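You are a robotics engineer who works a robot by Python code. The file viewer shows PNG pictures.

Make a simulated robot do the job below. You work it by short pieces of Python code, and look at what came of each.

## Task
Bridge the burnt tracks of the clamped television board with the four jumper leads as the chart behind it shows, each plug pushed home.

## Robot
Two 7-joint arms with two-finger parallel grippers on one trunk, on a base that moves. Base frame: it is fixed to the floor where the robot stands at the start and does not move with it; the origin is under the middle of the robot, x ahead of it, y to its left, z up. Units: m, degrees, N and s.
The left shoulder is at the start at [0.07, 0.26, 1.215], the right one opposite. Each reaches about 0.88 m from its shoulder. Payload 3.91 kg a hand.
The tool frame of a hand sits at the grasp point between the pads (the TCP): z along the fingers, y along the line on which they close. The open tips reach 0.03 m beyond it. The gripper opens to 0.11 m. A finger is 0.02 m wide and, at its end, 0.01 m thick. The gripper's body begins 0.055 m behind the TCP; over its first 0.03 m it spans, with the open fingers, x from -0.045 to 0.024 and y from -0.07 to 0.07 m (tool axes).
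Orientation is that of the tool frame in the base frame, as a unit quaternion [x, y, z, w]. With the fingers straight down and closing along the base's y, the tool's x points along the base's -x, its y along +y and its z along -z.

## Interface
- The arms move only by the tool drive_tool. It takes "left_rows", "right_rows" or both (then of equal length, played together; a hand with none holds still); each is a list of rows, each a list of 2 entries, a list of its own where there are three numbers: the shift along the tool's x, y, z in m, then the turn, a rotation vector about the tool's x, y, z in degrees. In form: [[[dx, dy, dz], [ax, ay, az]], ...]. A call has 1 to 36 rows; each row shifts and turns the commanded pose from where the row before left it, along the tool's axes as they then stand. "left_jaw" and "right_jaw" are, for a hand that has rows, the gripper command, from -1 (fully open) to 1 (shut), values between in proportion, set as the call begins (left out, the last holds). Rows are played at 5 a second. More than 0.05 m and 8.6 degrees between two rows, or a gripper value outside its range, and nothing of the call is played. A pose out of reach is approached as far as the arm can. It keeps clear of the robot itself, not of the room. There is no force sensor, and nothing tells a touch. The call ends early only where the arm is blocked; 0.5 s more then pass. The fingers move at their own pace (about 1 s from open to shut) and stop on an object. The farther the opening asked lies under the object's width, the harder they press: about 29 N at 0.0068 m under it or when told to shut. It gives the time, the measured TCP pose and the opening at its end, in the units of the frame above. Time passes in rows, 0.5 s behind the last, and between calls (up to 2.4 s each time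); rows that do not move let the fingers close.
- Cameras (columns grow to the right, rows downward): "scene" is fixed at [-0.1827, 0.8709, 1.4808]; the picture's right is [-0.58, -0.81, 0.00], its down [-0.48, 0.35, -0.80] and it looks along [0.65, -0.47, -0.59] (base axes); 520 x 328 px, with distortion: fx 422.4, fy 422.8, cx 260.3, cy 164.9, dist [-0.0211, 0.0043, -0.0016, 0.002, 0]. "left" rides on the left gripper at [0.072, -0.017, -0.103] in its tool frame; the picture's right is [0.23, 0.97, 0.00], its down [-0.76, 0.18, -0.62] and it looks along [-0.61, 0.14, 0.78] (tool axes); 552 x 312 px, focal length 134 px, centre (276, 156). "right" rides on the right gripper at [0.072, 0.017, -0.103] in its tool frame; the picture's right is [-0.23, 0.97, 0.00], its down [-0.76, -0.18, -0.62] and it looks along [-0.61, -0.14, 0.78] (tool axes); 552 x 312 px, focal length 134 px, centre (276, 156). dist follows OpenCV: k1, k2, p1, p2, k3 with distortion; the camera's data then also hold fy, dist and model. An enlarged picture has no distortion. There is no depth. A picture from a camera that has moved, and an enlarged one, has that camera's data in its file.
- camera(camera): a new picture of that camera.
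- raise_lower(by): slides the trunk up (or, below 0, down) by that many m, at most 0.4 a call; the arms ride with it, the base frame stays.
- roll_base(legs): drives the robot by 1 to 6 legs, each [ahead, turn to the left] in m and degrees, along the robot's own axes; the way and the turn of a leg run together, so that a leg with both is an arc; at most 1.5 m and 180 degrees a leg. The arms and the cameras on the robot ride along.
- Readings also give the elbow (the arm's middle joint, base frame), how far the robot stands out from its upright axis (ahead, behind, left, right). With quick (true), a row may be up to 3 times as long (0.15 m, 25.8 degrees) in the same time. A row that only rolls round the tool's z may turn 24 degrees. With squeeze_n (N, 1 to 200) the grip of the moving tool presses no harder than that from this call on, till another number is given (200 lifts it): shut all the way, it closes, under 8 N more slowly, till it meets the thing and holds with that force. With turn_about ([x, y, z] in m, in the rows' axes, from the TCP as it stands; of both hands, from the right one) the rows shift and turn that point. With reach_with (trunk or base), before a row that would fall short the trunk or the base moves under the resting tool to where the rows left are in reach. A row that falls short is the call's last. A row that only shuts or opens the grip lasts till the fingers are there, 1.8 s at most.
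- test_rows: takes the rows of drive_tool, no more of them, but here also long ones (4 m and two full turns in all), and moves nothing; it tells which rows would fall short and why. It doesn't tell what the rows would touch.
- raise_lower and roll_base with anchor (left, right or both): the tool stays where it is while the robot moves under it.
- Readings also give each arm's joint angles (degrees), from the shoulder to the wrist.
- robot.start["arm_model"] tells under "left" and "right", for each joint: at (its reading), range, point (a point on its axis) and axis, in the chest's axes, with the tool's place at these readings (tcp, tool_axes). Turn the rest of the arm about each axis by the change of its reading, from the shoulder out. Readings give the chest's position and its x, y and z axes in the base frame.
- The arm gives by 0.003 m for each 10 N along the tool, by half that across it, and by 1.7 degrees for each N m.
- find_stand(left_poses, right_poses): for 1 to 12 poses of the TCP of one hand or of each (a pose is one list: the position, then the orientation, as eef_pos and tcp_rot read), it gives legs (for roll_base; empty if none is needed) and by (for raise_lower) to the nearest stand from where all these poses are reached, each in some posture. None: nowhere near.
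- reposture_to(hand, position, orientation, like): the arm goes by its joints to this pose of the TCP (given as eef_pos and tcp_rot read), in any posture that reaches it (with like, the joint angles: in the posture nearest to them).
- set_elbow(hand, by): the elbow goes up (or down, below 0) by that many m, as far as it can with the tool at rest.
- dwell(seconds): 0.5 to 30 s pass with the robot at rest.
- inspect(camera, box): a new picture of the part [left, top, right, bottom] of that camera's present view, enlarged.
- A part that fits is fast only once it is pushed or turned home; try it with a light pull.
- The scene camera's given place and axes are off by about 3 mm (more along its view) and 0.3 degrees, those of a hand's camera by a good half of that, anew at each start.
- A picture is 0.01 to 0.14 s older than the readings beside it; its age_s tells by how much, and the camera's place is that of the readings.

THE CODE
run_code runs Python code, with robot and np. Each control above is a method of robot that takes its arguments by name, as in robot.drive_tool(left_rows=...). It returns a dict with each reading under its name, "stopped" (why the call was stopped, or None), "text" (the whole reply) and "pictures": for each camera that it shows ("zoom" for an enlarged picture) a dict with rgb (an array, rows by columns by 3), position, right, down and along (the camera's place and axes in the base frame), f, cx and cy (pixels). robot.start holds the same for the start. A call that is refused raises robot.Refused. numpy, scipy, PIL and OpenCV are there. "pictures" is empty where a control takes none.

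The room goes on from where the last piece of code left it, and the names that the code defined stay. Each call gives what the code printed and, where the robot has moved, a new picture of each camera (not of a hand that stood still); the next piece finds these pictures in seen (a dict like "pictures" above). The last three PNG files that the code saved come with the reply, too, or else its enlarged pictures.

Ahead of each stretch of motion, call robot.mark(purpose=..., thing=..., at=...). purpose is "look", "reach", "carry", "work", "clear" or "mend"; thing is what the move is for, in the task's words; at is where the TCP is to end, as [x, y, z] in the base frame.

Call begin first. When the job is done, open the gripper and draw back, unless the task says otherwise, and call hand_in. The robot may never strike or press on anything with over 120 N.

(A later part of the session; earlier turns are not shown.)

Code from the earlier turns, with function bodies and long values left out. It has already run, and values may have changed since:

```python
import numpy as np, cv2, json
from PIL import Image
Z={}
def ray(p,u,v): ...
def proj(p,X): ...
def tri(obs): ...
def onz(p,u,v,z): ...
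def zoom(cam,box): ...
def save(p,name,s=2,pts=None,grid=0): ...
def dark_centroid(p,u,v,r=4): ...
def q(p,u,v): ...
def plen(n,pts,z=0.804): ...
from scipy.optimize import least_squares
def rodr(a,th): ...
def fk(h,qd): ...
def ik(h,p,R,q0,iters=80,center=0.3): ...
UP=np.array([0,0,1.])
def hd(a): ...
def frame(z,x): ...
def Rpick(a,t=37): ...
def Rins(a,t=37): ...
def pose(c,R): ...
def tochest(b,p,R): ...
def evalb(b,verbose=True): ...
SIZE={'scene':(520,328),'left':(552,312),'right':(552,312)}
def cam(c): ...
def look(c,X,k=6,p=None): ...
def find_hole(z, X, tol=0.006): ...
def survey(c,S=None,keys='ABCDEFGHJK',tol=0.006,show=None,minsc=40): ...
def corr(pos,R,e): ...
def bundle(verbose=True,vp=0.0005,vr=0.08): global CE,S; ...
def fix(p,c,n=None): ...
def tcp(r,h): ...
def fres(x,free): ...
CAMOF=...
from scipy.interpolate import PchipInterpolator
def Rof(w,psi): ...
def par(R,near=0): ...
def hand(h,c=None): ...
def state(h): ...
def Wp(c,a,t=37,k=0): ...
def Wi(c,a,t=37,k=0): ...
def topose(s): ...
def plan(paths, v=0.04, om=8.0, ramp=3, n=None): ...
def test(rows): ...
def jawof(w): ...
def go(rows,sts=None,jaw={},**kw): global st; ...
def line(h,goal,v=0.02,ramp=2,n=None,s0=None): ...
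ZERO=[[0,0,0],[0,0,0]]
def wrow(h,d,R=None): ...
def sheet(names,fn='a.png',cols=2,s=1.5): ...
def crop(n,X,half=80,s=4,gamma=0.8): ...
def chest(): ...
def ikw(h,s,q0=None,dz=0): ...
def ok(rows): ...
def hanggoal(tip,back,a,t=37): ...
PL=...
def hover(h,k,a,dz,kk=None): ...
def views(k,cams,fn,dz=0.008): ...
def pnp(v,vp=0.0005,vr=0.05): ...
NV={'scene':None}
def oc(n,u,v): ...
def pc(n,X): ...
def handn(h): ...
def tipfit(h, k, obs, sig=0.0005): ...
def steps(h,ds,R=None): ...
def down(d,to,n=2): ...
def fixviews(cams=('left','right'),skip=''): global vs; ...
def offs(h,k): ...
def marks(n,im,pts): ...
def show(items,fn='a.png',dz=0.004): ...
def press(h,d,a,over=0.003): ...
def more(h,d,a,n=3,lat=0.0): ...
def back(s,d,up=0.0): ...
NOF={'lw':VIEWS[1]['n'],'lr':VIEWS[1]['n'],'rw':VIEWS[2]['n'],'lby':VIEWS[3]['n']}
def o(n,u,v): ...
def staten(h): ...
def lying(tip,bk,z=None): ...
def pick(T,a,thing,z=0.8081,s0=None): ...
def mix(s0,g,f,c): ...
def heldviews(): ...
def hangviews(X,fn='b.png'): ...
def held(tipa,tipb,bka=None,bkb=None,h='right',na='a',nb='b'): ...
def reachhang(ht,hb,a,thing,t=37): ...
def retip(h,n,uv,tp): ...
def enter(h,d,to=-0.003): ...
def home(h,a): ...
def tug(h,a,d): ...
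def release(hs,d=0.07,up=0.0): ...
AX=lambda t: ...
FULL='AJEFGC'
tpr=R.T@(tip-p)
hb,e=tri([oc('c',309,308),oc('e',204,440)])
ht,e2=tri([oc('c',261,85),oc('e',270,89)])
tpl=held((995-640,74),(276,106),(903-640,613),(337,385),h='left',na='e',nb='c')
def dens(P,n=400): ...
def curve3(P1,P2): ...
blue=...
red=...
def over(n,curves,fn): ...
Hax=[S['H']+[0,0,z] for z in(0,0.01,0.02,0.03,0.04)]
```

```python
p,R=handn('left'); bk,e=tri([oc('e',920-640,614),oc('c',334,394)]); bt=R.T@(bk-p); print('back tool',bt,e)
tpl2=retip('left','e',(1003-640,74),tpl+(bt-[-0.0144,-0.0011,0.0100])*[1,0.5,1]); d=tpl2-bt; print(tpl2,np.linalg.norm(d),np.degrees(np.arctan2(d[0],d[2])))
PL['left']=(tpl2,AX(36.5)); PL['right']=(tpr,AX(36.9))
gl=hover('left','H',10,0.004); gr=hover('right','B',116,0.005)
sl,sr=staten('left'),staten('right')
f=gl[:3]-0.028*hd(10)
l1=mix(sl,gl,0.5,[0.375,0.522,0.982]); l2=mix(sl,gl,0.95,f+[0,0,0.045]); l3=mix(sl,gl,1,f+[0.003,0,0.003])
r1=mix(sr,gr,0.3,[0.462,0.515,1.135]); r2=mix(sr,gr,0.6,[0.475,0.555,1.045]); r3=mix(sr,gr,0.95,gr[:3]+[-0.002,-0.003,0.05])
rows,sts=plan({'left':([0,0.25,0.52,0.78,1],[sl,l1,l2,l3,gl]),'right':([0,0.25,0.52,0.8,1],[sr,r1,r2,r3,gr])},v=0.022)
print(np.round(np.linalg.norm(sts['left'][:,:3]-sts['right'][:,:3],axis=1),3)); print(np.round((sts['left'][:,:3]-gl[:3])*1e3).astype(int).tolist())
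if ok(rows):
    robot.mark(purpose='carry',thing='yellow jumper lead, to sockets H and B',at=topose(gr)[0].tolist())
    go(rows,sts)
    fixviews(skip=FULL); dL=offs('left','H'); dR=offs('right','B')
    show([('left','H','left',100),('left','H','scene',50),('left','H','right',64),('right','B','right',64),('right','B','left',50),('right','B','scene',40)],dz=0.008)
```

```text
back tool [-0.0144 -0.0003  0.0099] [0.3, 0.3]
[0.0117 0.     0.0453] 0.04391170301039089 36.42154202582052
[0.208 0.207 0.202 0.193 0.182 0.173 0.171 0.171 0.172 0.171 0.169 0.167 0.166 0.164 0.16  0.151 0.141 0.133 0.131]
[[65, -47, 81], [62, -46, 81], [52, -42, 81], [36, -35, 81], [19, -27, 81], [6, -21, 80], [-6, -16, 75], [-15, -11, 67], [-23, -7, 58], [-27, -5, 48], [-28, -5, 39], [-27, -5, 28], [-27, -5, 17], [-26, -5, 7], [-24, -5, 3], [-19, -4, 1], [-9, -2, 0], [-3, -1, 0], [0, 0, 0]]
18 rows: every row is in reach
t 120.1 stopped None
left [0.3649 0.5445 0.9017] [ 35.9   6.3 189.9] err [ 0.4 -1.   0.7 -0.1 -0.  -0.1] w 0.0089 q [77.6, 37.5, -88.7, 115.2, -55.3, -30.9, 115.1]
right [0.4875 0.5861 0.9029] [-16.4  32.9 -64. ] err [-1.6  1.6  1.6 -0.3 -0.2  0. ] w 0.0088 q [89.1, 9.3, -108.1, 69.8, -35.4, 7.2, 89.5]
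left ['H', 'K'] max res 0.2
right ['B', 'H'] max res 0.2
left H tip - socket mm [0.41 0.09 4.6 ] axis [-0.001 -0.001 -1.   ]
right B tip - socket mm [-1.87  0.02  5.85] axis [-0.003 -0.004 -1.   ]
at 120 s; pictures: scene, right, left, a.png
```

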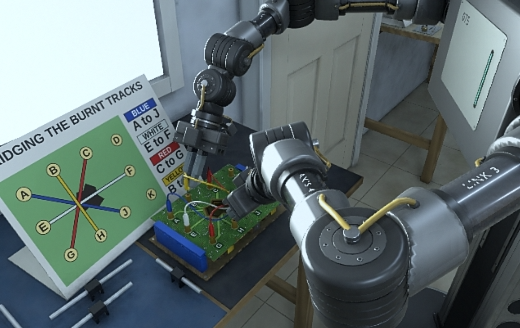

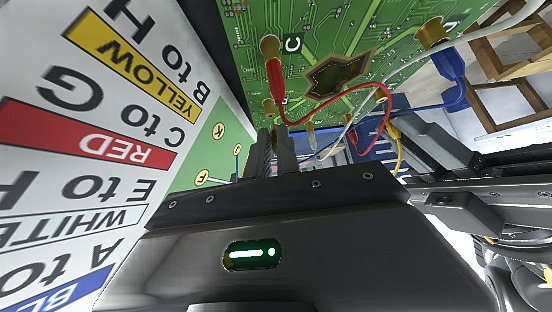

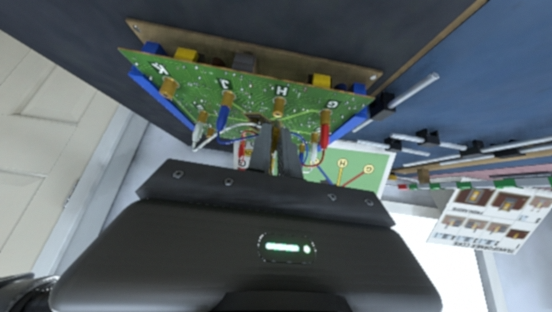

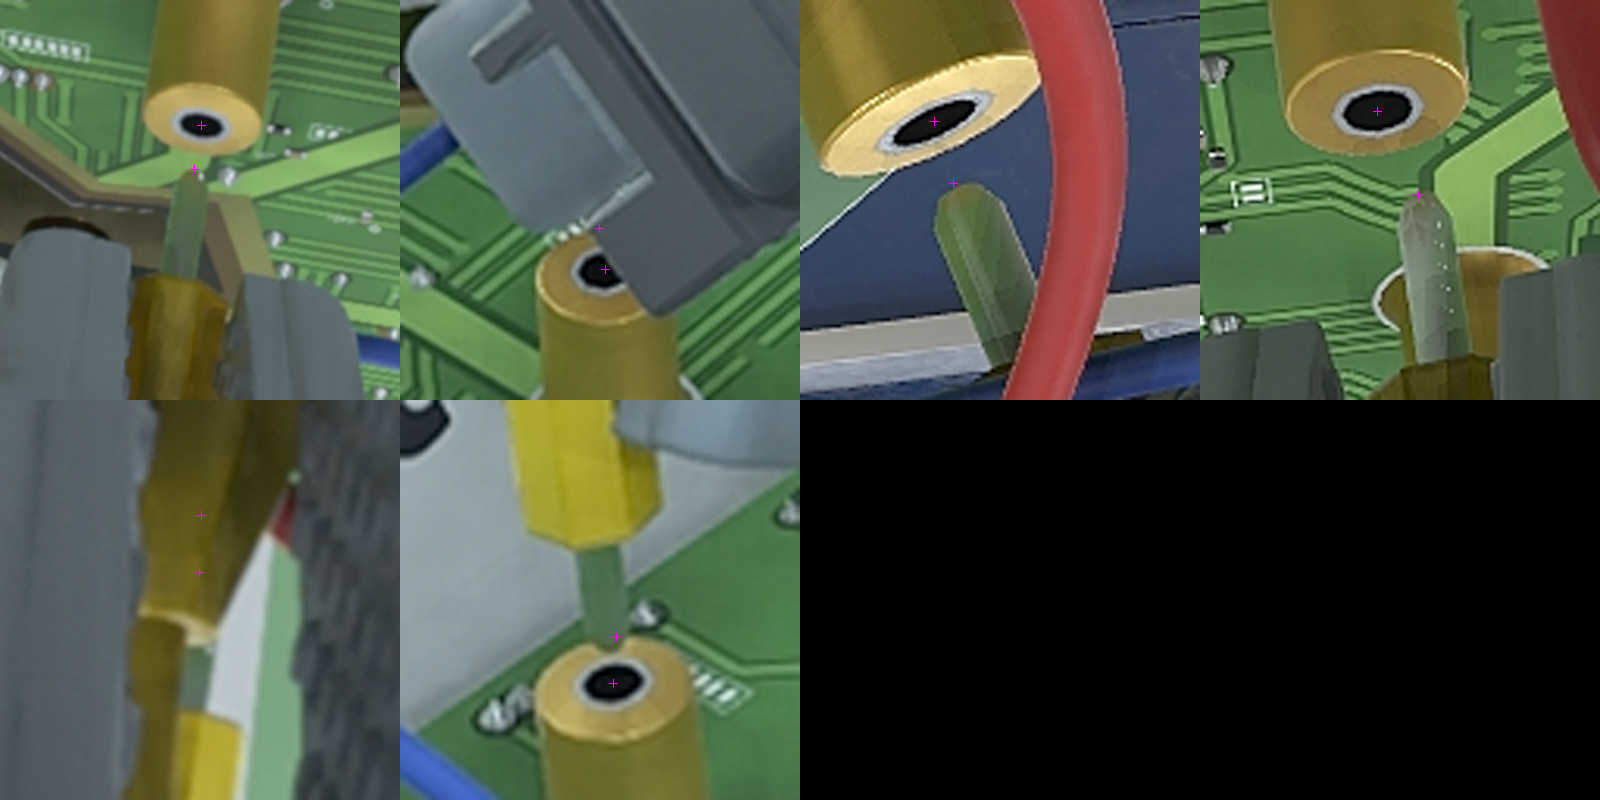

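```python
dL=tipfit('left','H',[('Hl',195,168),('Hr',164,185)],sig=0.001)
dR=tipfit('right','B',[('Br',220,194),('Bs',211,249)],sig=0.001)
Z['a']=look('right',S['H']+[0,0,0.02],4); Z['b']=look('scene',S['H']+[0.02,0.02,0.02],6); Z['c']=look('left',S['H']+[0,0,0.02],4); Z['d']=look('scene',[0.45,0.56,0.9],3.5); sheet('abcd','b.png',s=1.4)
```

```text
left H prior [0.41 0.09 4.6 ] fit [-0.12 -0.03  4.78] res [-0.5 -0.1  0.2  0.  -0.1 -0.   0.1  0.2  0. ]
right B prior [-1.87  0.02  5.85] fit [-2.19  0.73  5.39] res [-0.3  0.7 -0.5  0.   0.   0.   0.  -0.2  0.1]
at 120 s; pictures: b.png
```

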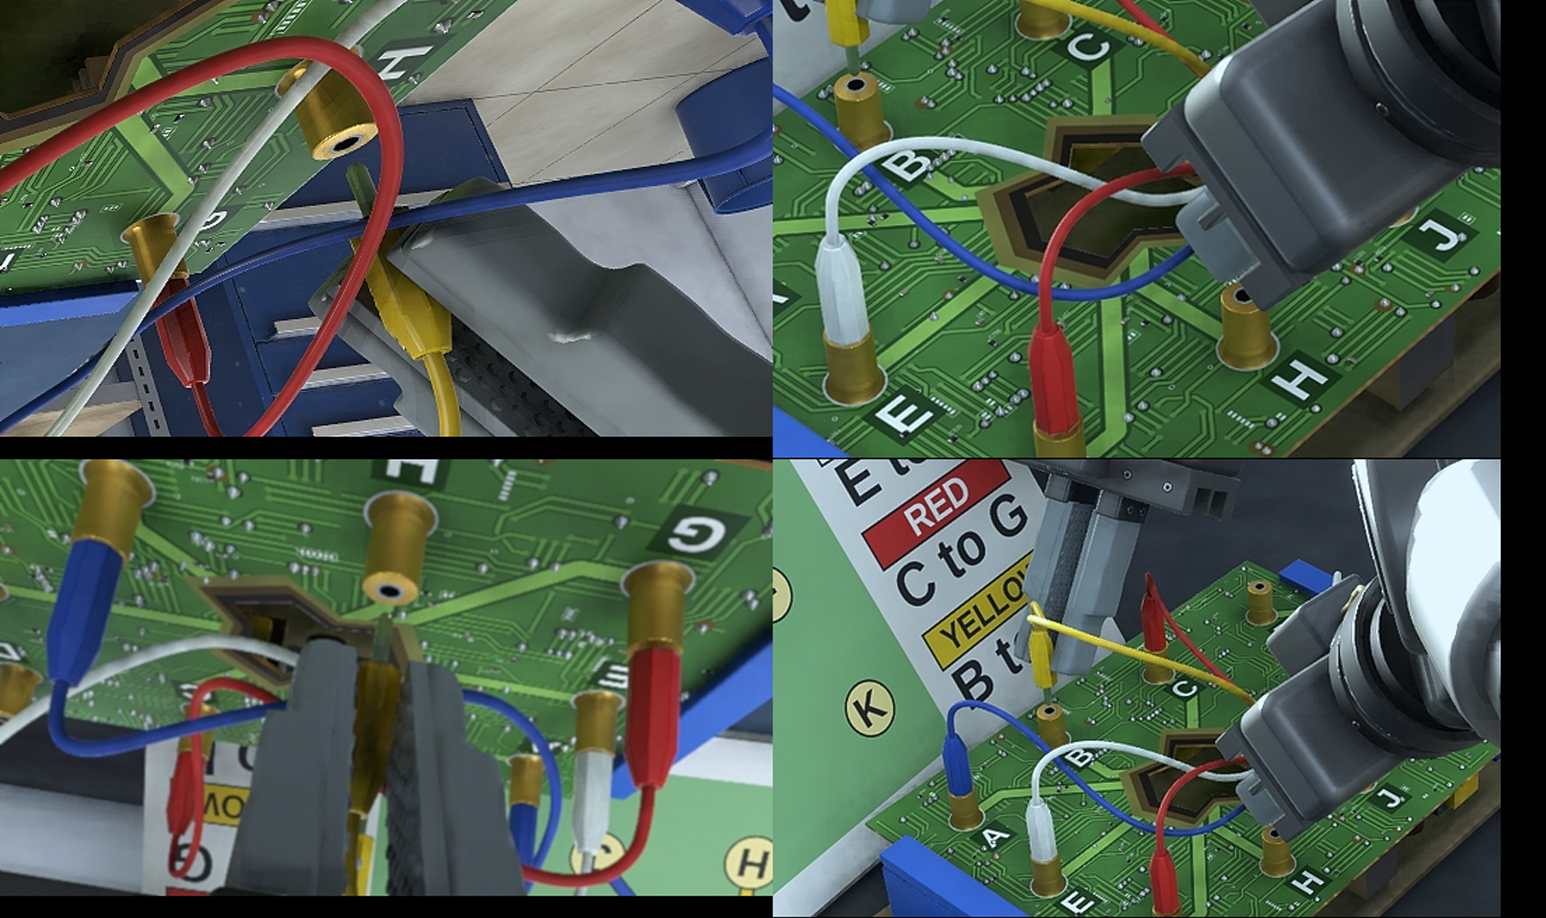

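```python
robot.mark(purpose='work',thing='yellow plugs, pressed home in H and B',at=(handn('right')[0]-dR-[0,0,0.0142]).tolist())
go({'left':enter('left',dL),'right':enter('right',dR)})
FULL='AJEFGCBH'
fixviews(skip=FULL); dL=offs('left','H'); dR=offs('right','B')
ITEMS=[('left','H','left',80),('left','H','right',128),('right','B','right',80),('right','B','scene',40)]
show(ITEMS,dz=0.006)
```

```text
t 121.1 stopped None
left [0.3629 0.5462 0.8941] [ 35.9   6.4 190.1] err  w 0.0089 q [76.5, 37.5, -88.8, 114.7, -54.3, -31.5, 113.9]
right [0.4903 0.5852 0.893 ] [-16.3  32.9 -64. ] err  w 0.0088 q [88.3, 9.3, -108.3, 69.0, -35.0, 7.4, 88.8]
left ['K'] max res 0.0
right [] max res None
left H tip - socket mm [-1.93  0.53 -2.16] axis [-0.001 -0.001 -1.   ]
right B tip - socket mm [ 0.84  1.21 -3.66] axis [-0.001 -0.005 -1.   ]
at 121 s; pictures: scene, right, left, a.png
```

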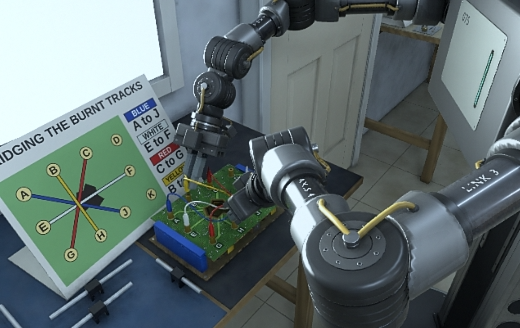

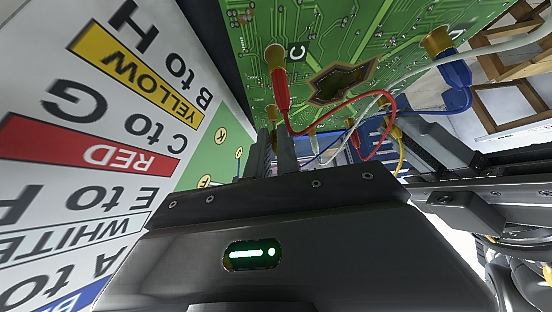

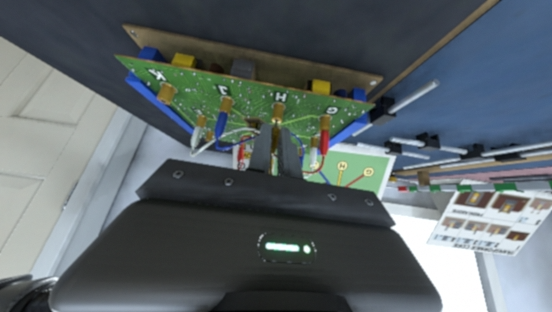

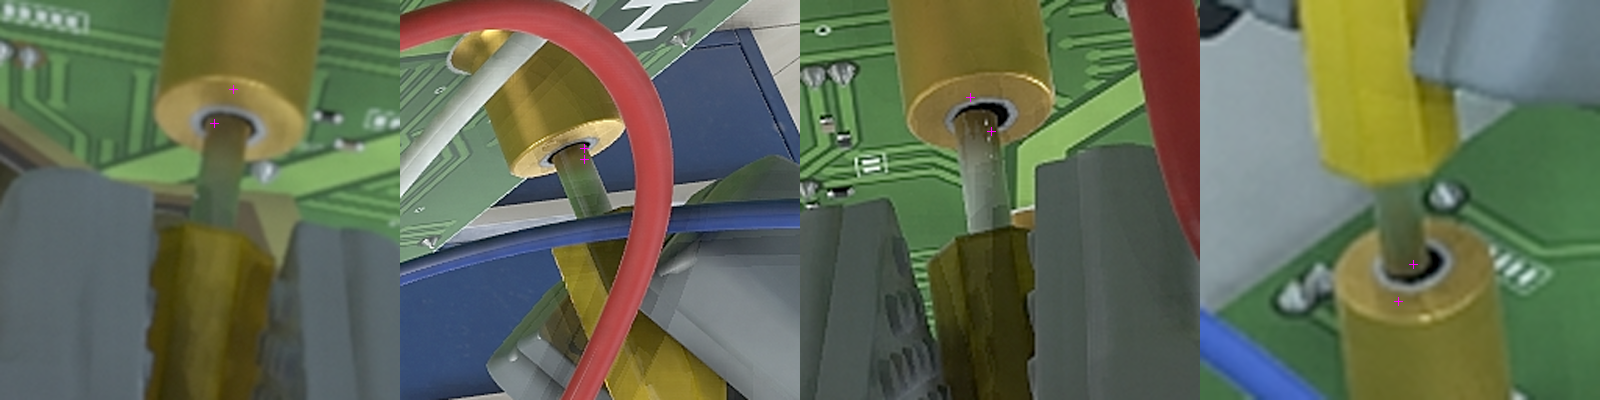

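```python
X=S['H']+[0,0,0.012]
Z['h1']=look('right',X,6); Z['h2']=look('left',X,6); Z['h3']=look('scene',X,6); CAMOF.update(h1='right',h2='left',h3='scene')
for n in('h1','h2','h3'):
    im=(255*(Z[n]['rgb']/255.)**0.7).astype(np.uint8); save(im,n+'.png',2.5)
```

```text
at 121 s; pictures: h1.png, h2.png, h3.png
```

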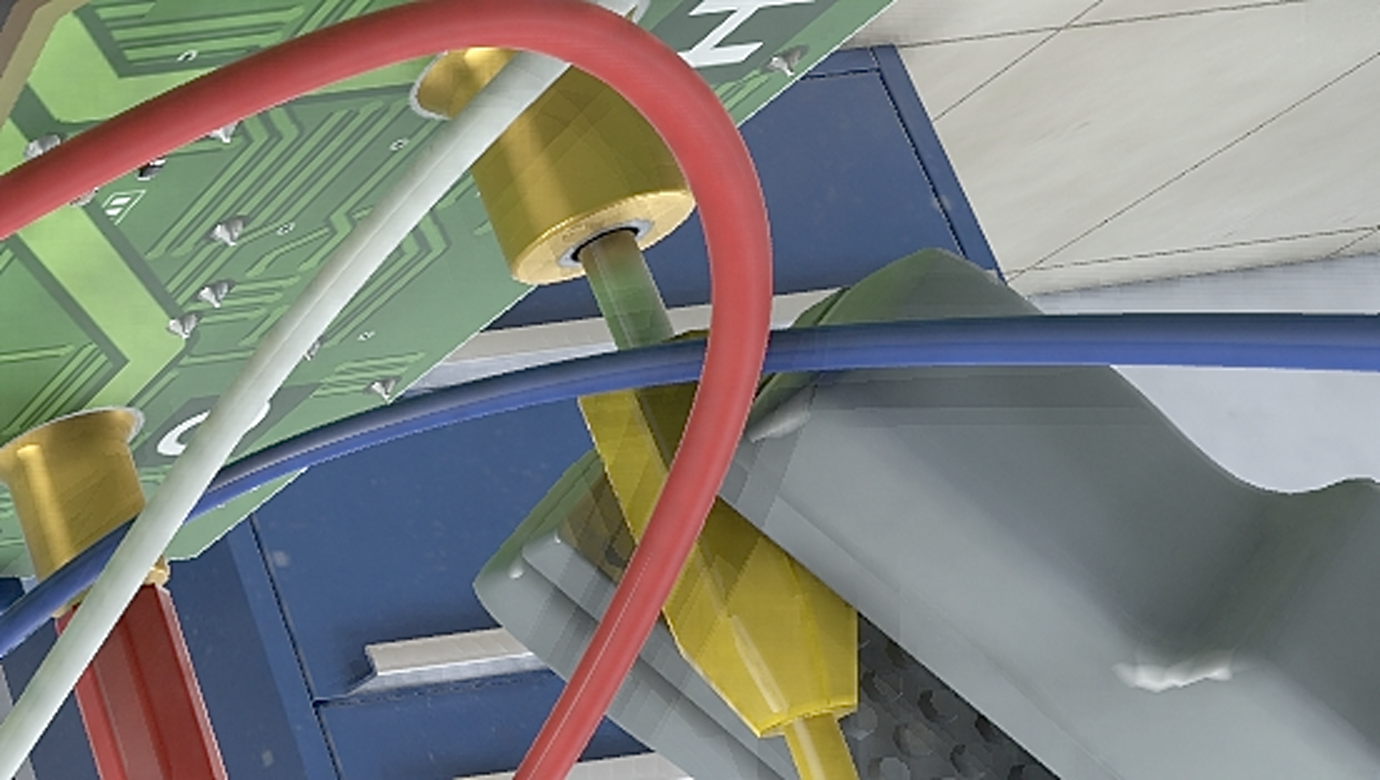

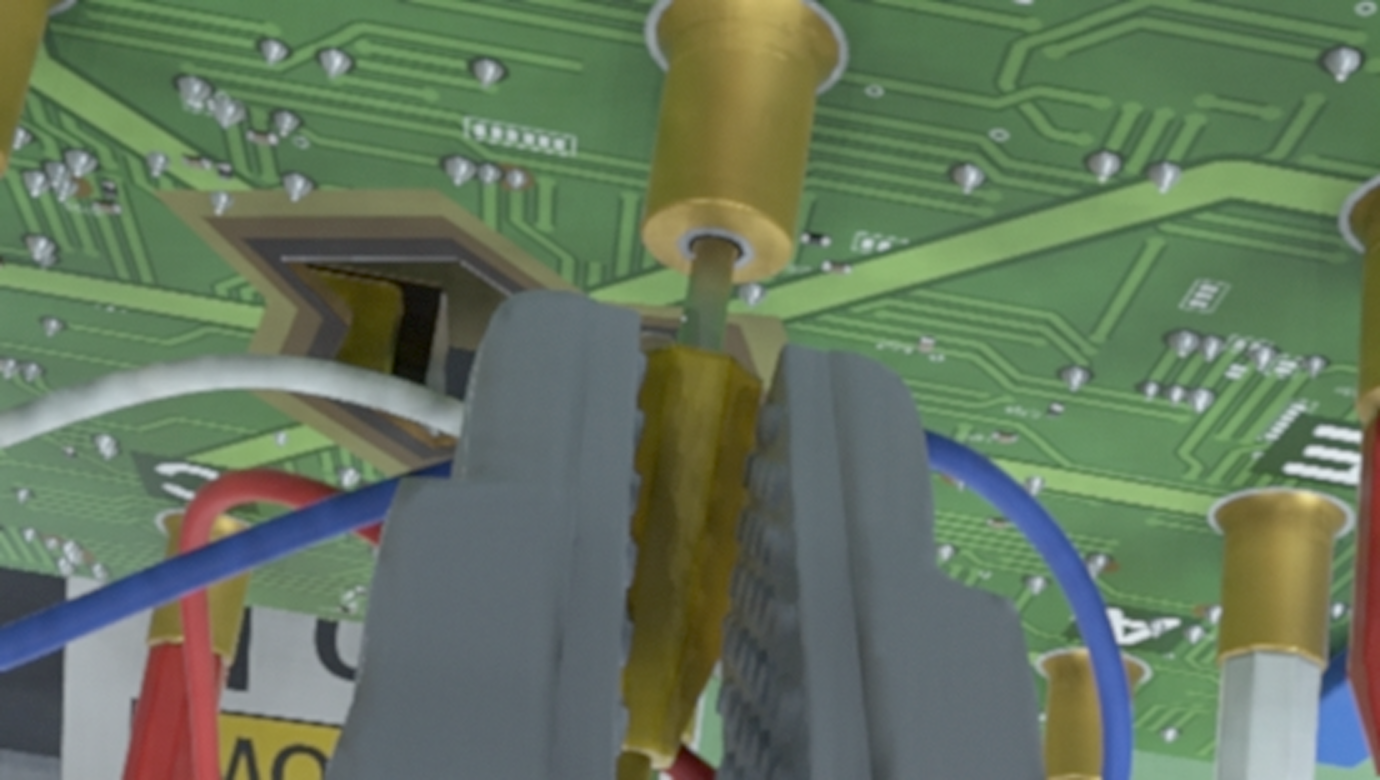

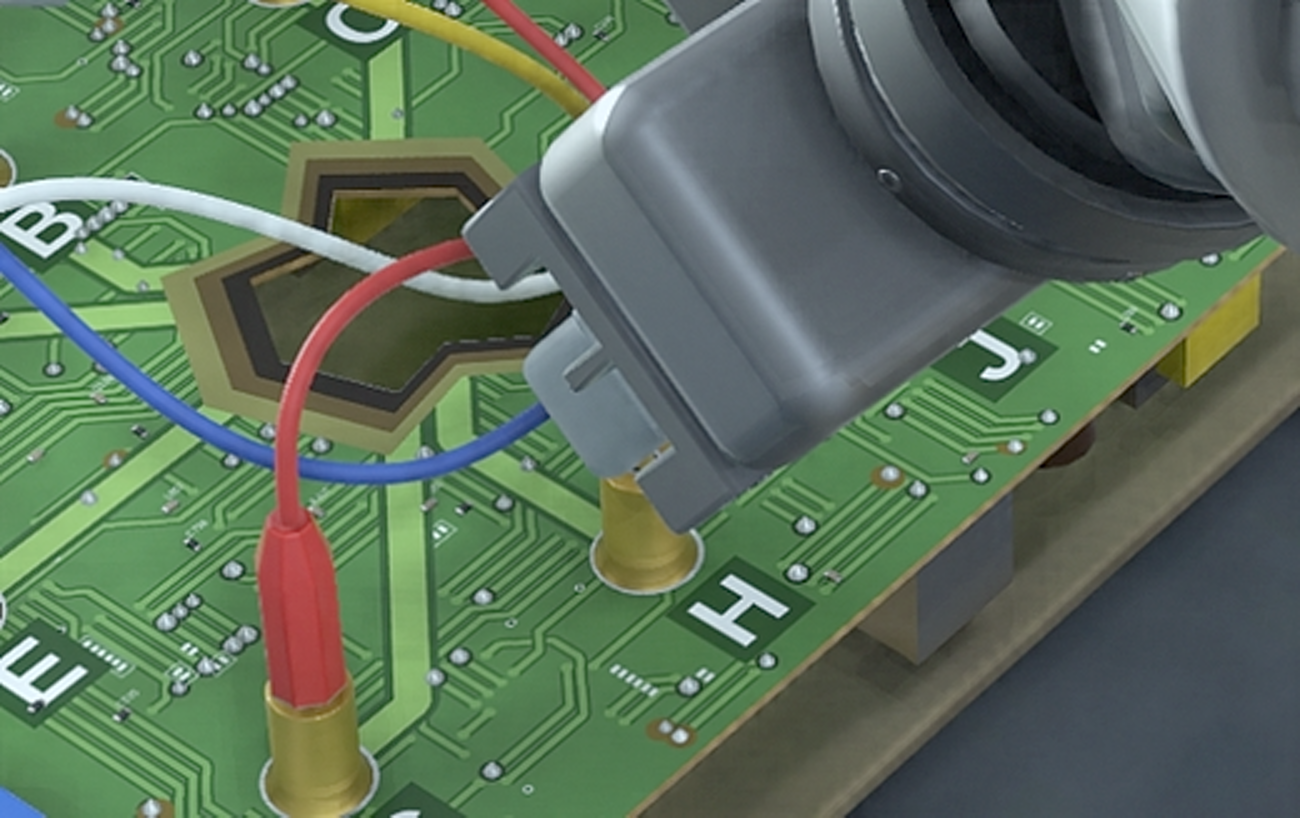

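```python
from scipy.interpolate import CubicSpline
def anchored(n,uv):
    f=fix(Z[n],CAMOF[n],NV.get(CAMOF[n]))
    if uv is not None:
        o_,d=ray(f,uv[0]/2.5,uv[1]/2.5); e=S['H']-o_; f['position']=o_+e-d*(e@d)
    return f
F3={'h1':anchored('h1',(604,247)),'h2':anchored('h2',(714,247)),'h3':anchored('h3',None)}
PT={'h1':[(0,640),(110,545),(230,480),(400,418),(550,385),(650,365),(850,345),(1100,337),(1380,342)],
'h2':[(0,650),(150,588),(300,528),(440,476),(930,447),(990,490),(1060,570),(1105,670)],
'h3':[(100,355),(200,428),(300,466),(390,473),(470,452),(540,415)]}
K0=np.array([[0.42,0.617,0.91],[0.395,0.607,0.898],[0.378,0.59,0.888],[0.369,0.568,0.885],[0.368,0.545,0.886],[0.372,0.523,0.895],[0.378,0.50,0.908]])
tt=np.linspace(0,6,601)
def wres(x):
    K=x.reshape(-1,3); C=CubicSpline(np.arange(7),K)(tt); r=[]
    for n,ps in PT.items():
        for u,v in ps:
            o_,d=ray(F3[n],u/2.5,v/2.5); E=C-o_; D=np.linalg.norm(E-np.outer(E@d,d),axis=1); r.append(D.min()/0.0002)
    return np.r_[r,(K-K0).ravel()/0.01,np.diff(K,3,axis=0).ravel()/0.004]
so=least_squares(wres,K0.ravel(),x_scale=0.001,diff_step=1e-4); C=CubicSpline(np.arange(7),so.x.reshape(-1,3))(tt)-S['H']
print(np.round(so.fun[:23],1)); Rh=np.c_[hd(10),hd(100),UP]; L=C@Rh*1e3
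for yy in(-25,-15,-10,-5,0,5,10,15,25): print(yy,np.round(L[np.argmin(np.abs(L[:,1]-yy))],1))
for z in(0.010,0.011,0.012): print(z,[np.round(proj(F3[n],S['H']+[0,0,z]+sg*0.005*hd(10))*2.5) for n,sg in(('h1',1),('h2',-1))])
```

```text
[1.2 1.2 0.4 0.5 0.8 0.5 0.3 0.4 0.6 0.8 0.6 0.8 0.5 0.7 1.5 1.2 0.7 0.5 1.4 0.9 1.5 0.4 0.4]
-25 [  8.4 -25.   24.7]
-15 [  7.7 -15.   18.8]
-10 [ 7.7 -9.9 16.1]
-5 [ 7.9 -5.  13.6]
0 [ 8.4 -0.  11.4]
5 [9.3 5.  9.4]
10 [10.6  9.9  7.7]
15 [12.3 15.   6.3]
25 [16.7 25.1  5.3]
0.01 [array([593., 362.]), array([708., 333.])]
0.011 [array([597., 373.]), array([707., 345.])]
0.012 [array([602., 385.]), array([705., 357.])]
at 121 s; pictures: none, as the robot has not moved
```

```python
rr=home('right',116); c_=steps('right',[[-0.0003,-0.0004,0]])[0][0]; rr[0]=[(np.array(rr[0][0])+c_).tolist(),[0,0,0]]
go({'left':home('left',10),'right':rr})
fixviews(skip=FULL); dL=offs('left','H'); dR=offs('right','B')
show(ITEMS,dz=0.004)
```

```text
t 122.6 stopped None
left [0.3653 0.5447 0.8831] [ 36.3   6.6 190.1] err  w 0.0089 q [74.5, 37.6, -88.9, 113.4, -52.0, -32.5, 111.1]
right [0.4905 0.5846 0.8826] [-16.2  33.2 -63.9] err  w 0.0088 q [86.7, 9.0, -108.5, 67.7, -33.9, 7.0, 87.5]
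left [] max res None
right [] max res None
left H tip - socket mm [  0.38  -0.88 -13.78] axis [ 0.006  0.004 -1.   ]
right B tip - socket mm [  1.09   0.85 -14.11] axis [ 0.     0.002 -1.   ]
at 123 s; pictures: scene, right, left, a.png
```

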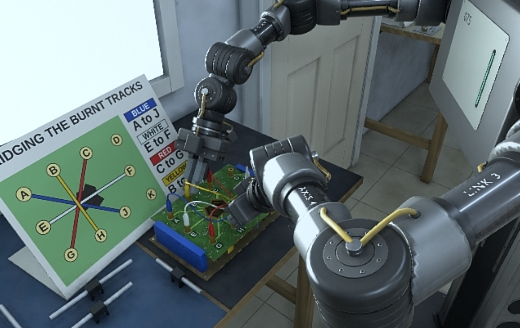

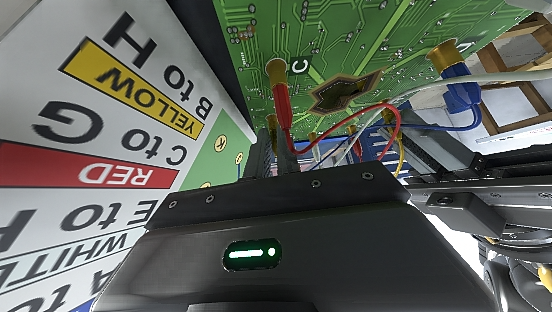

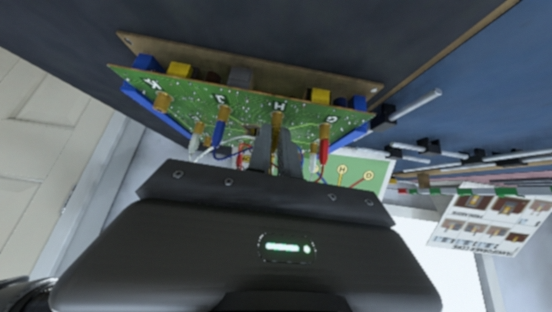

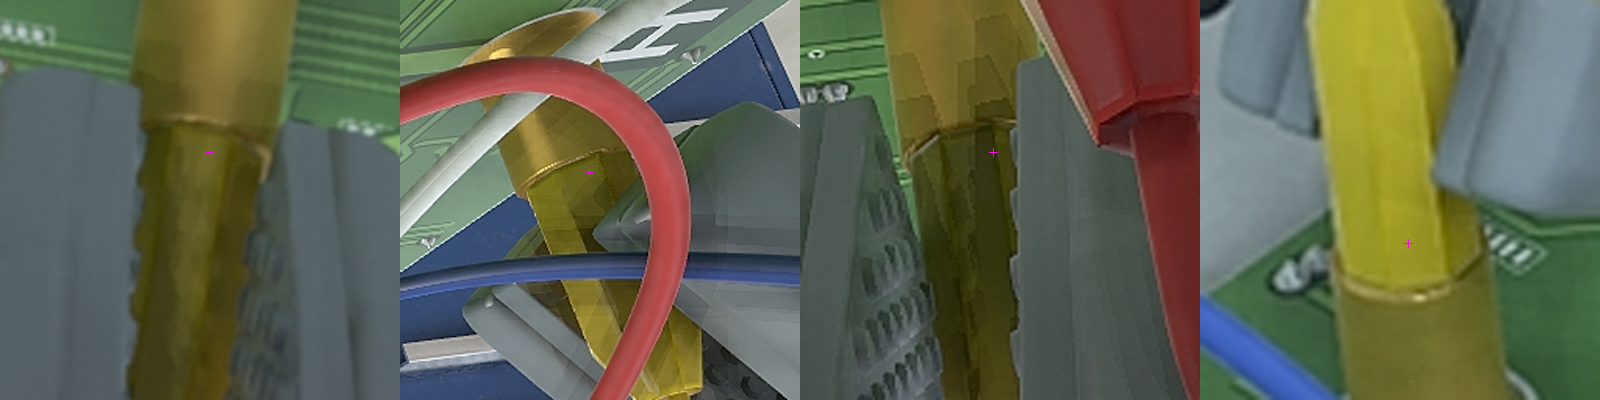

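```python
dh=np.array([0,0,-0.0144])
robot.mark(purpose='work',thing='yellow plugs, light pull',at=(handn('right')[0]+[0,0,0.001]).tolist())
go({'left':tug('left',10,dh),'right':tug('right',116,dh)})
fixviews(skip=FULL)
show(ITEMS,dz=0.004)
Z['a']=look('right',S['H']+[0,0,0.03],3); Z['b']=look('scene',[0.45,0.56,0.9],3.5); Z['c']=look('left',S['H']+[0,0,0.02],3.5); Z['d']=look('right',S['B']+[0,0,0.02],3); sheet('abcd','b.png',s=1.4)
```

```text
t 124.1 stopped None
left [0.3646 0.5451 0.8827] [ 35.7   6.3 190.2] err  w 0.0089 q [75.0, 37.5, -88.8, 113.8, -53.0, -32.2, 112.1]
right [0.4909 0.5846 0.8823] [-16.3  32.6 -64. ] err  w 0.0088 q [87.1, 9.0, -108.3, 68.1, -34.8, 7.1, 87.8]
left [] max res None
right [] max res None
at 124 s; pictures: scene, a.png, b.png
```

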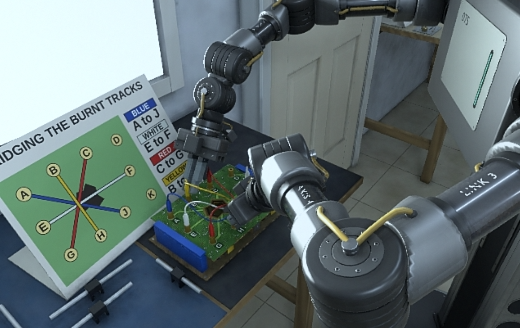

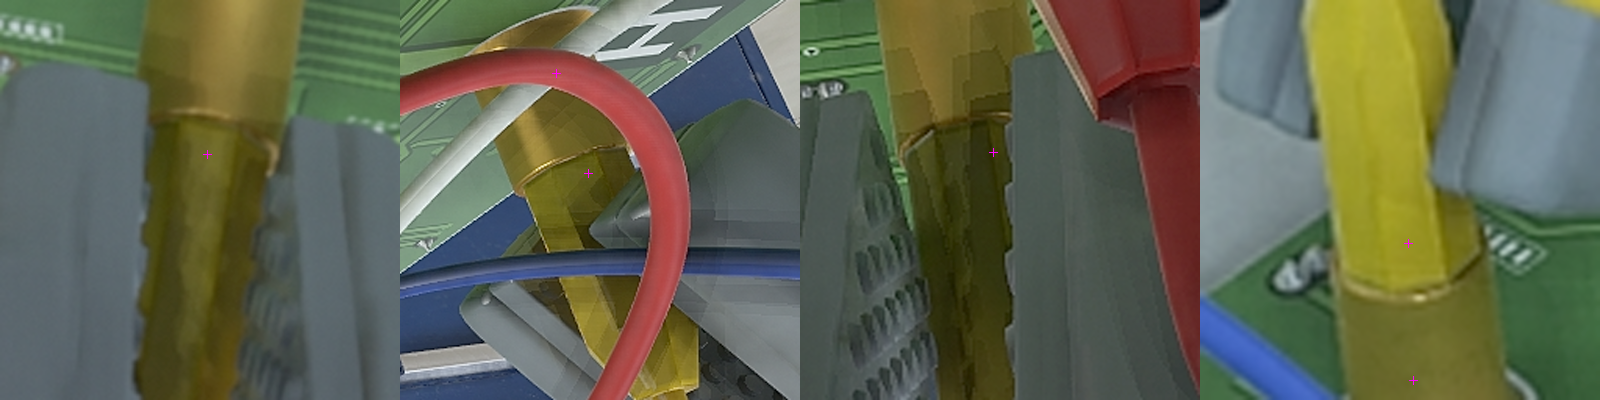

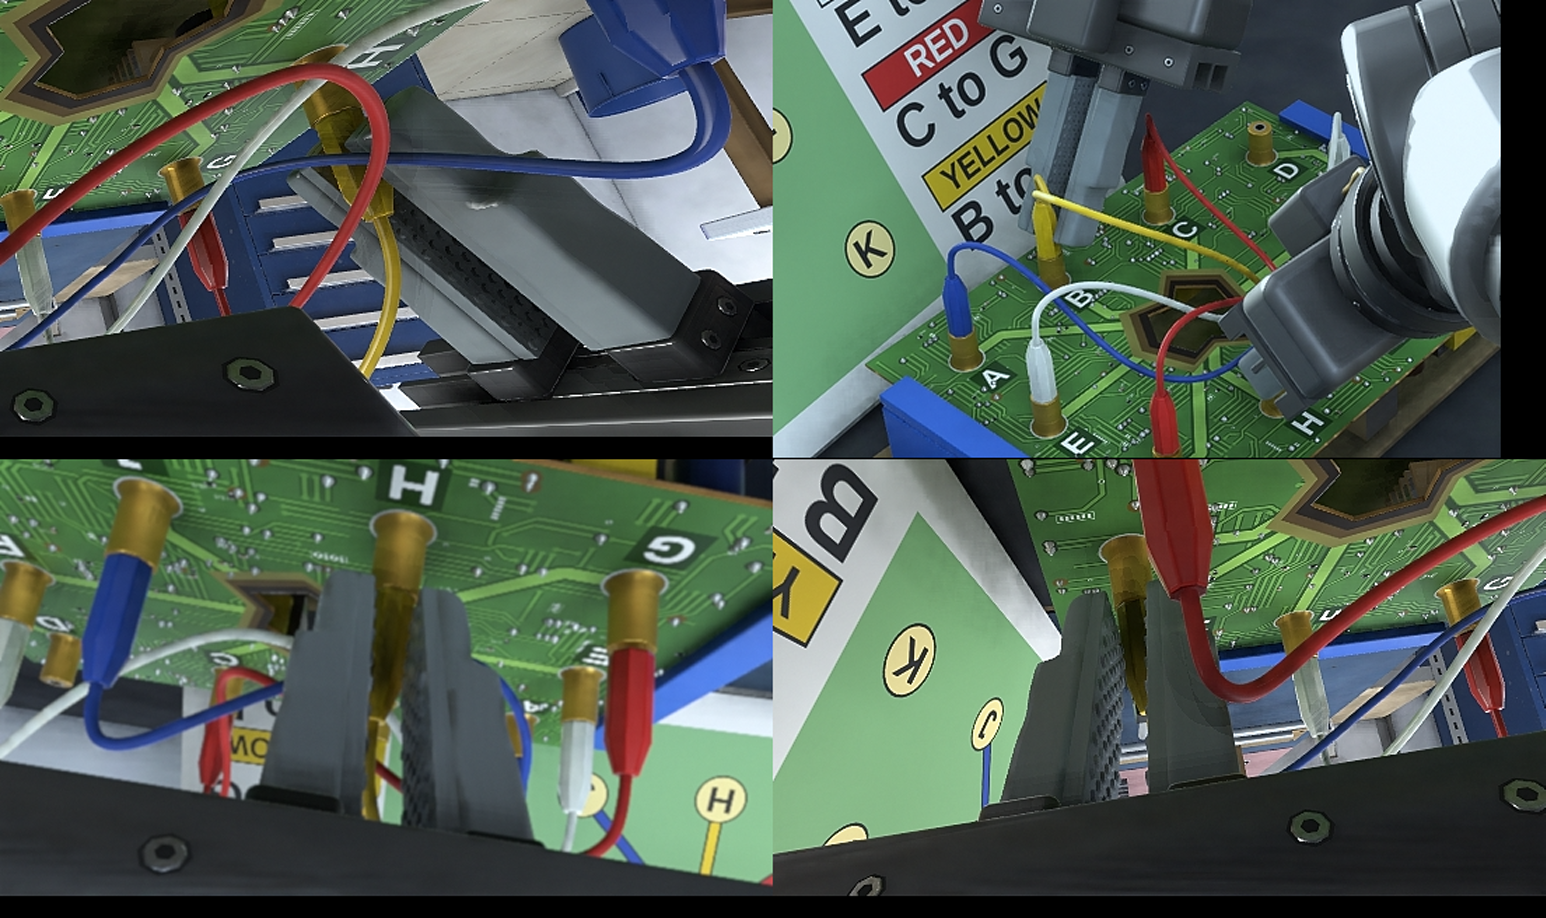

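```python
rows,sts=release(('left','right'),0.085)
if ok(rows):
    robot.mark(purpose='clear',thing='yellow plugs',at=topose(sts['right'][-1])[0].tolist())
    go(rows,sts,jaw={'left':jawof(0.028),'right':jawof(0.028)})
    Z['a']=look('right',[0.43,0.55,0.9],1.8); Z['b']=look('scene',[0.44,0.55,0.9],3.5); Z['c']=look('left',[0.43,0.55,0.9],3); sheet('abc','b.png',s=1.4)
```

```text
7 rows: every row is in reach
t 126.1 stopped None
left [0.3151 0.5358 0.9525] [ 36.    6.6 189.9] err [-0.  -0.6  1.2  0.3  0.3 -0.3] w 0.0283 q [83.8, 43.7, -87.2, 127.9, -62.7, -28.6, 125.8]
right [0.5124 0.5391 0.9527] [-16.1  33.  -63.7] err [-1.1 -0.3  2.1  0.2  0.4  0.2] w 0.0279 q [94.4, 18.6, -106.3, 82.9, -38.7, 5.7, 92.1]
at 126 s; pictures: scene, right, left, b.png
```

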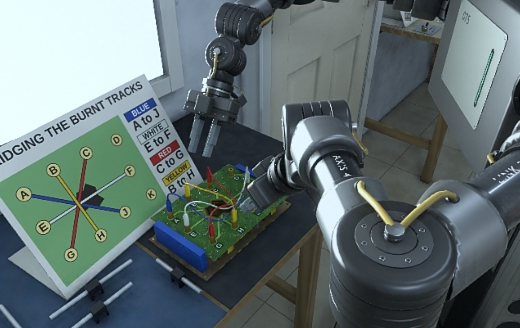

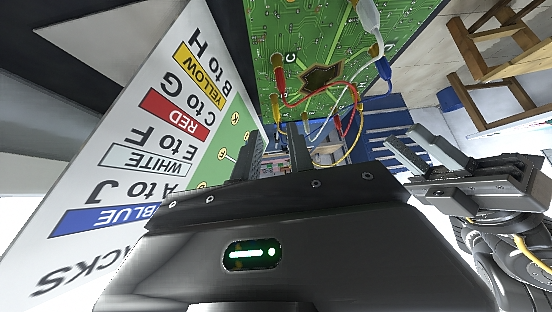

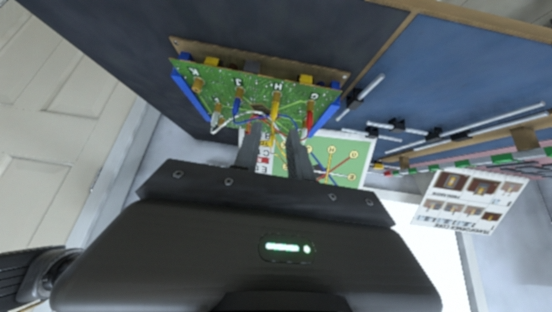

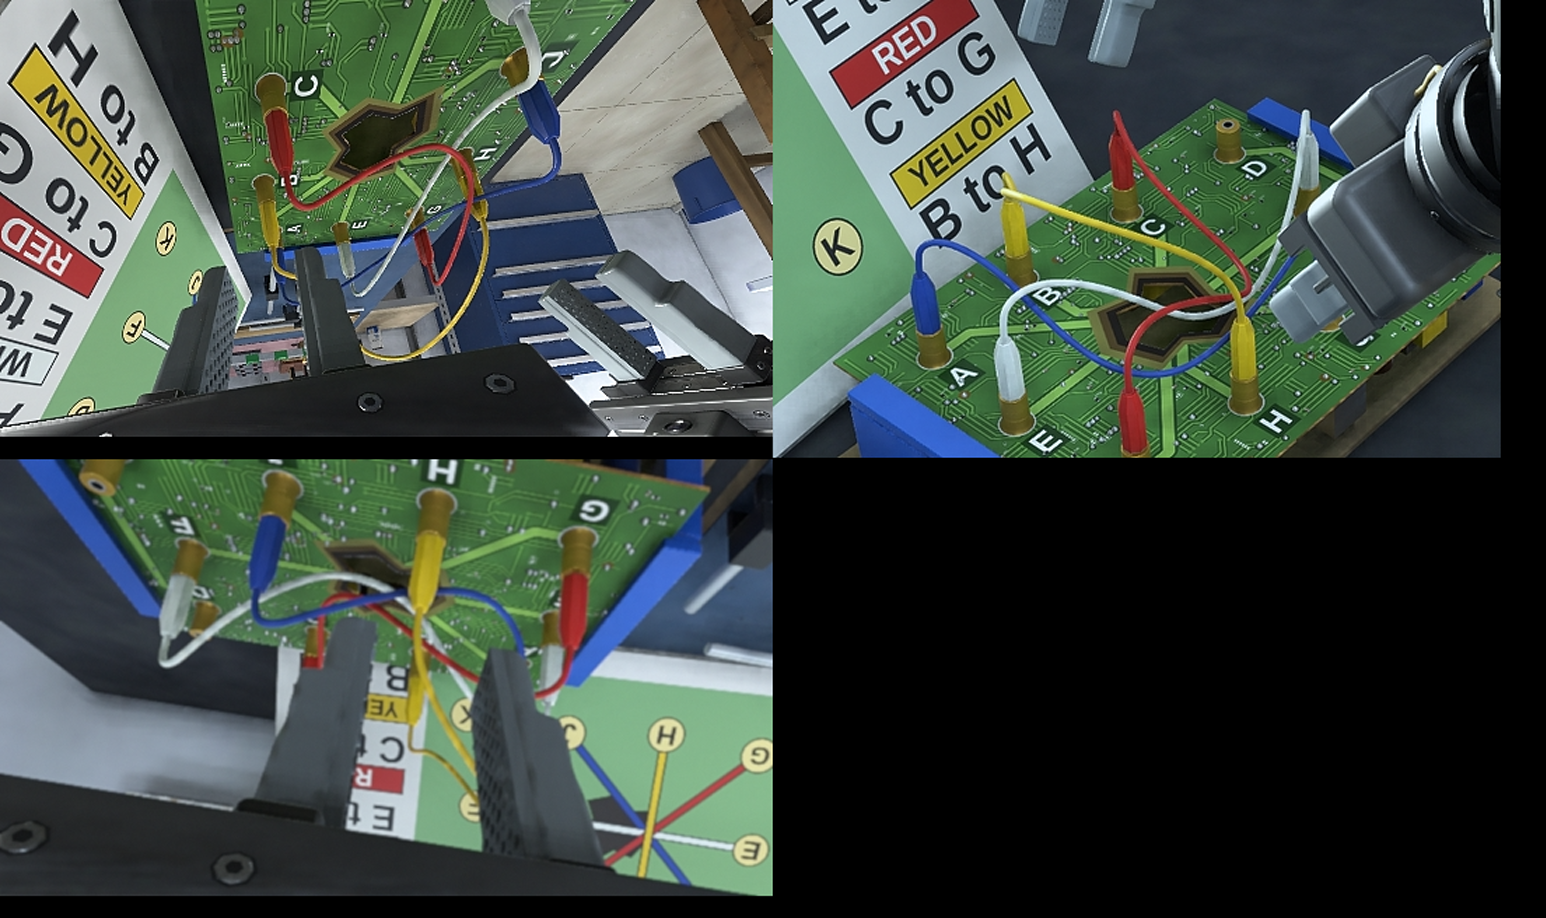

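```python
def seats(cams,fn):
    rows_=[]
    for c in cams:
        p_=cam(c); ts=[]
        for k in 'AJEFCGBH':
            X=S[k]+[0,0,0.002]; u,v=proj(p_,X); W,H=SIZE[c]
            if not(0<u<W and 0<v<H) or (X-p_['position'])@p_['along']<0.02: ts.append(np.zeros((200,200,3),np.uint8)); continue
            Z['t']=look(c,X,6,p_); CAMOF['t']=c; dep=(X-p_['position'])@p_['along']
            half=int(np.clip(0.012*Z['t']['f']/dep,25,150)); t=cv2.resize(crop('t',X,half,3,0.7),(200,200),interpolation=cv2.INTER_AREA)
            cv2.putText(t,k,(3,18),0,0.7,(255,0,255),2); ts.append(t)
        rows_.append(np.hstack(ts))
    Image.fromarray(np.vstack(rows_)).save(fn)
seats(('scene','left','right'),'a.png')
```

```text
at 126 s; pictures: a.png
```

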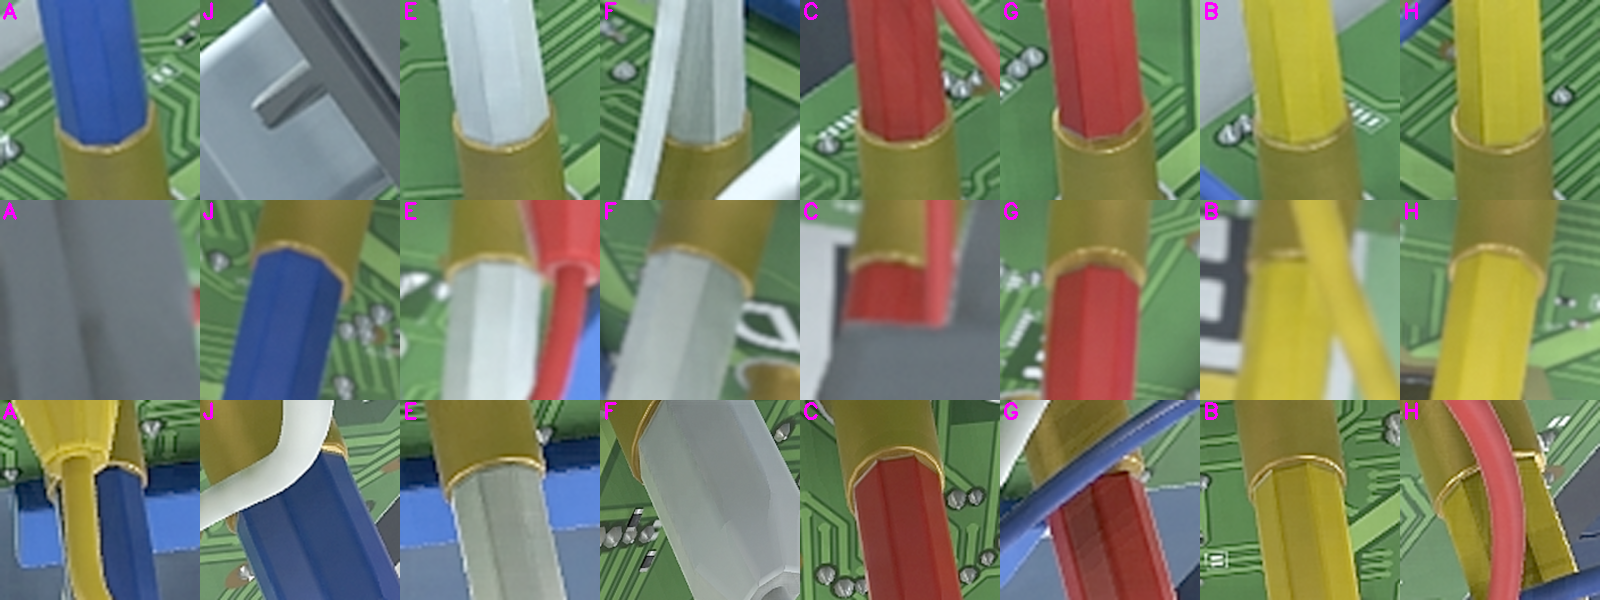

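```python
rows_=[]
for c in('scene','left','right'):
    p_=cam(c); ts=[]
    for k in 'GEAH':
        X=S[k]+[0,0,0.001]; Z['t']=look(c,X,6,p_); CAMOF['t']=c; dep=(X-p_['position'])@p_['along']
        half=int(np.clip(0.0095*Z['t']['f']/dep,20,150)); t=cv2.resize(crop('t',X,half,6,0.7),(380,380),interpolation=cv2.INTER_CUBIC)
        cv2.putText(t,k,(3,18),0,0.7,(255,0,255),2); ts.append(t[40:340])
    rows_.append(np.hstack(ts))
Image.fromarray(np.vstack(rows_)).save('a.png')
```

```text
at 126 s; pictures: a.png
```

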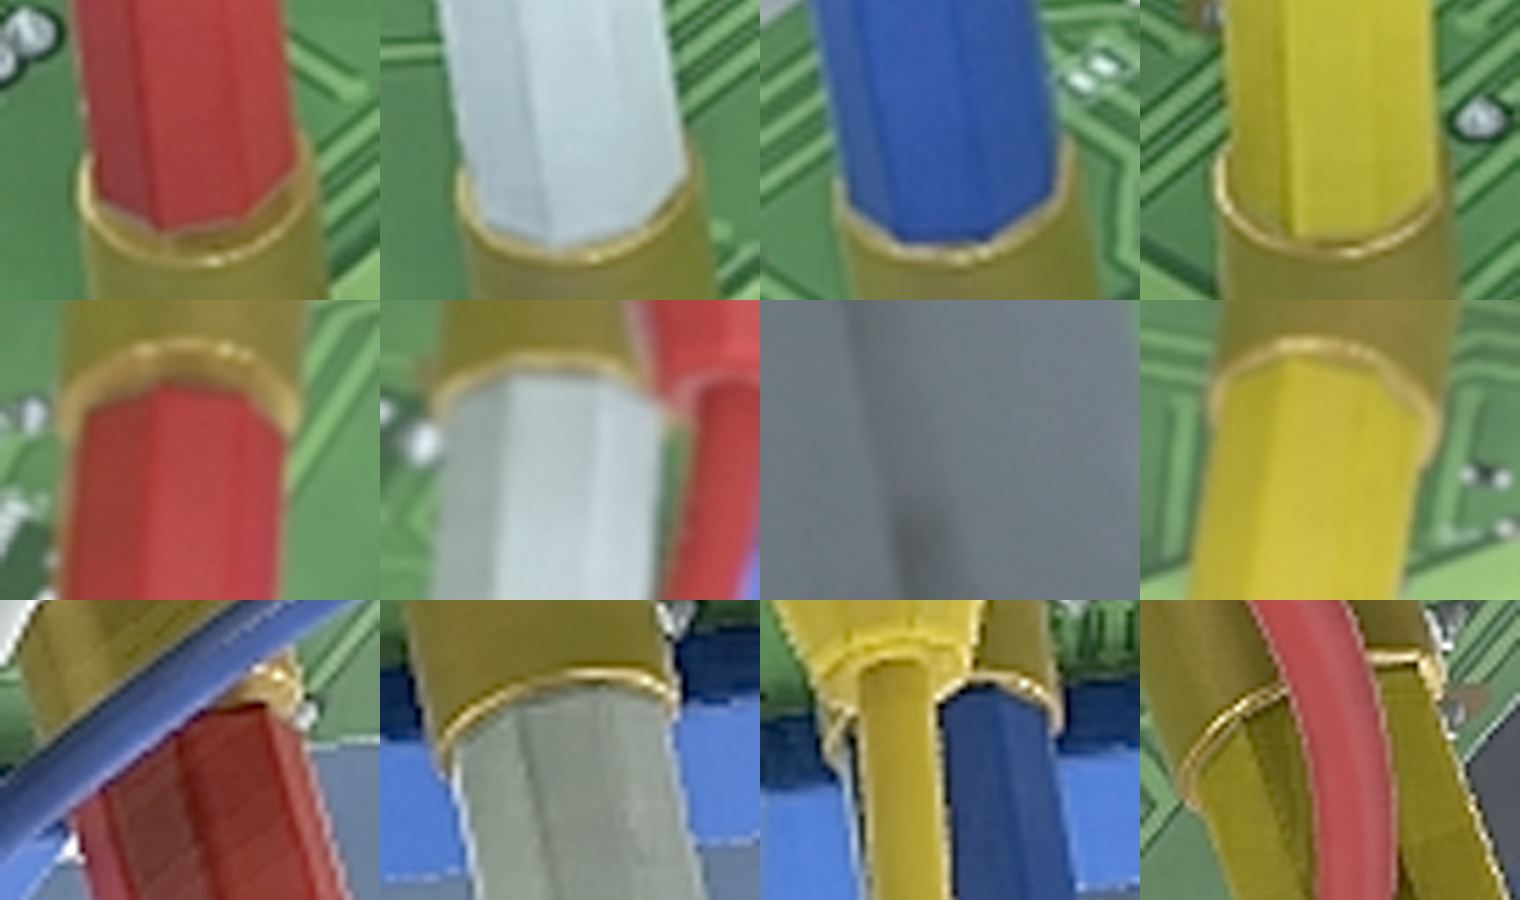

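```python
def bigseats(keys,fn,cams=('scene','left','right')):
    rows_=[]
    for c in cams:
        p_=cam(c); ts=[]
        for k in keys:
            X=S[k]+[0,0,0.001]; dep=(X-p_['position'])@p_['along']; u,v=proj(p_,X); W,H=SIZE[c]
            if not(0<u<W and 0<v<H) or dep<0.02: ts.append(np.zeros((300,380,3),np.uint8)); continue
            Z['t']=look(c,X,6,p_); CAMOF['t']=c
            half=int(np.clip(0.0095*Z['t']['f']/dep,20,150)); t=cv2.resize(crop('t',X,half,6,0.7),(380,380),interpolation=cv2.INTER_CUBIC)[40:340].copy()
            cv2.putText(t,k,(3,18),0,0.7,(255,0,255),2); ts.append(t)
        rows_.append(np.hstack(ts))
    Image.fromarray(np.vstack(rows_)).save(fn)
bigseats('CBFJ','a.png')
import glob,os
fs=sorted(glob.glob('*_zoom.png'),key=os.path.getmtime); print(len(fs),fs[-3:])
# G as the scene camera saw it at 116 s, against now
z=Z['w1']; u,v=proj(fix(z,'scene'),S['G']); print(u,v,z['rgb'].shape)
z=Z['h3']; u,v=proj(fix(z,'scene'),S['G']+[0,0,0.001]); print(u,v)
t=cv2.getRectSubPix(np.ascontiguousarray(z['rgb']),(56,56),(u,v)); save((255*(t/255.)**0.7).astype(np.uint8),'b.png',6.8)
```

```text
0 []
247.85042118725536 331.06933060906044 (327, 520, 3)
123.4075882245424 272.1339435864759
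at 126 s; pictures: a.png, b.png
```

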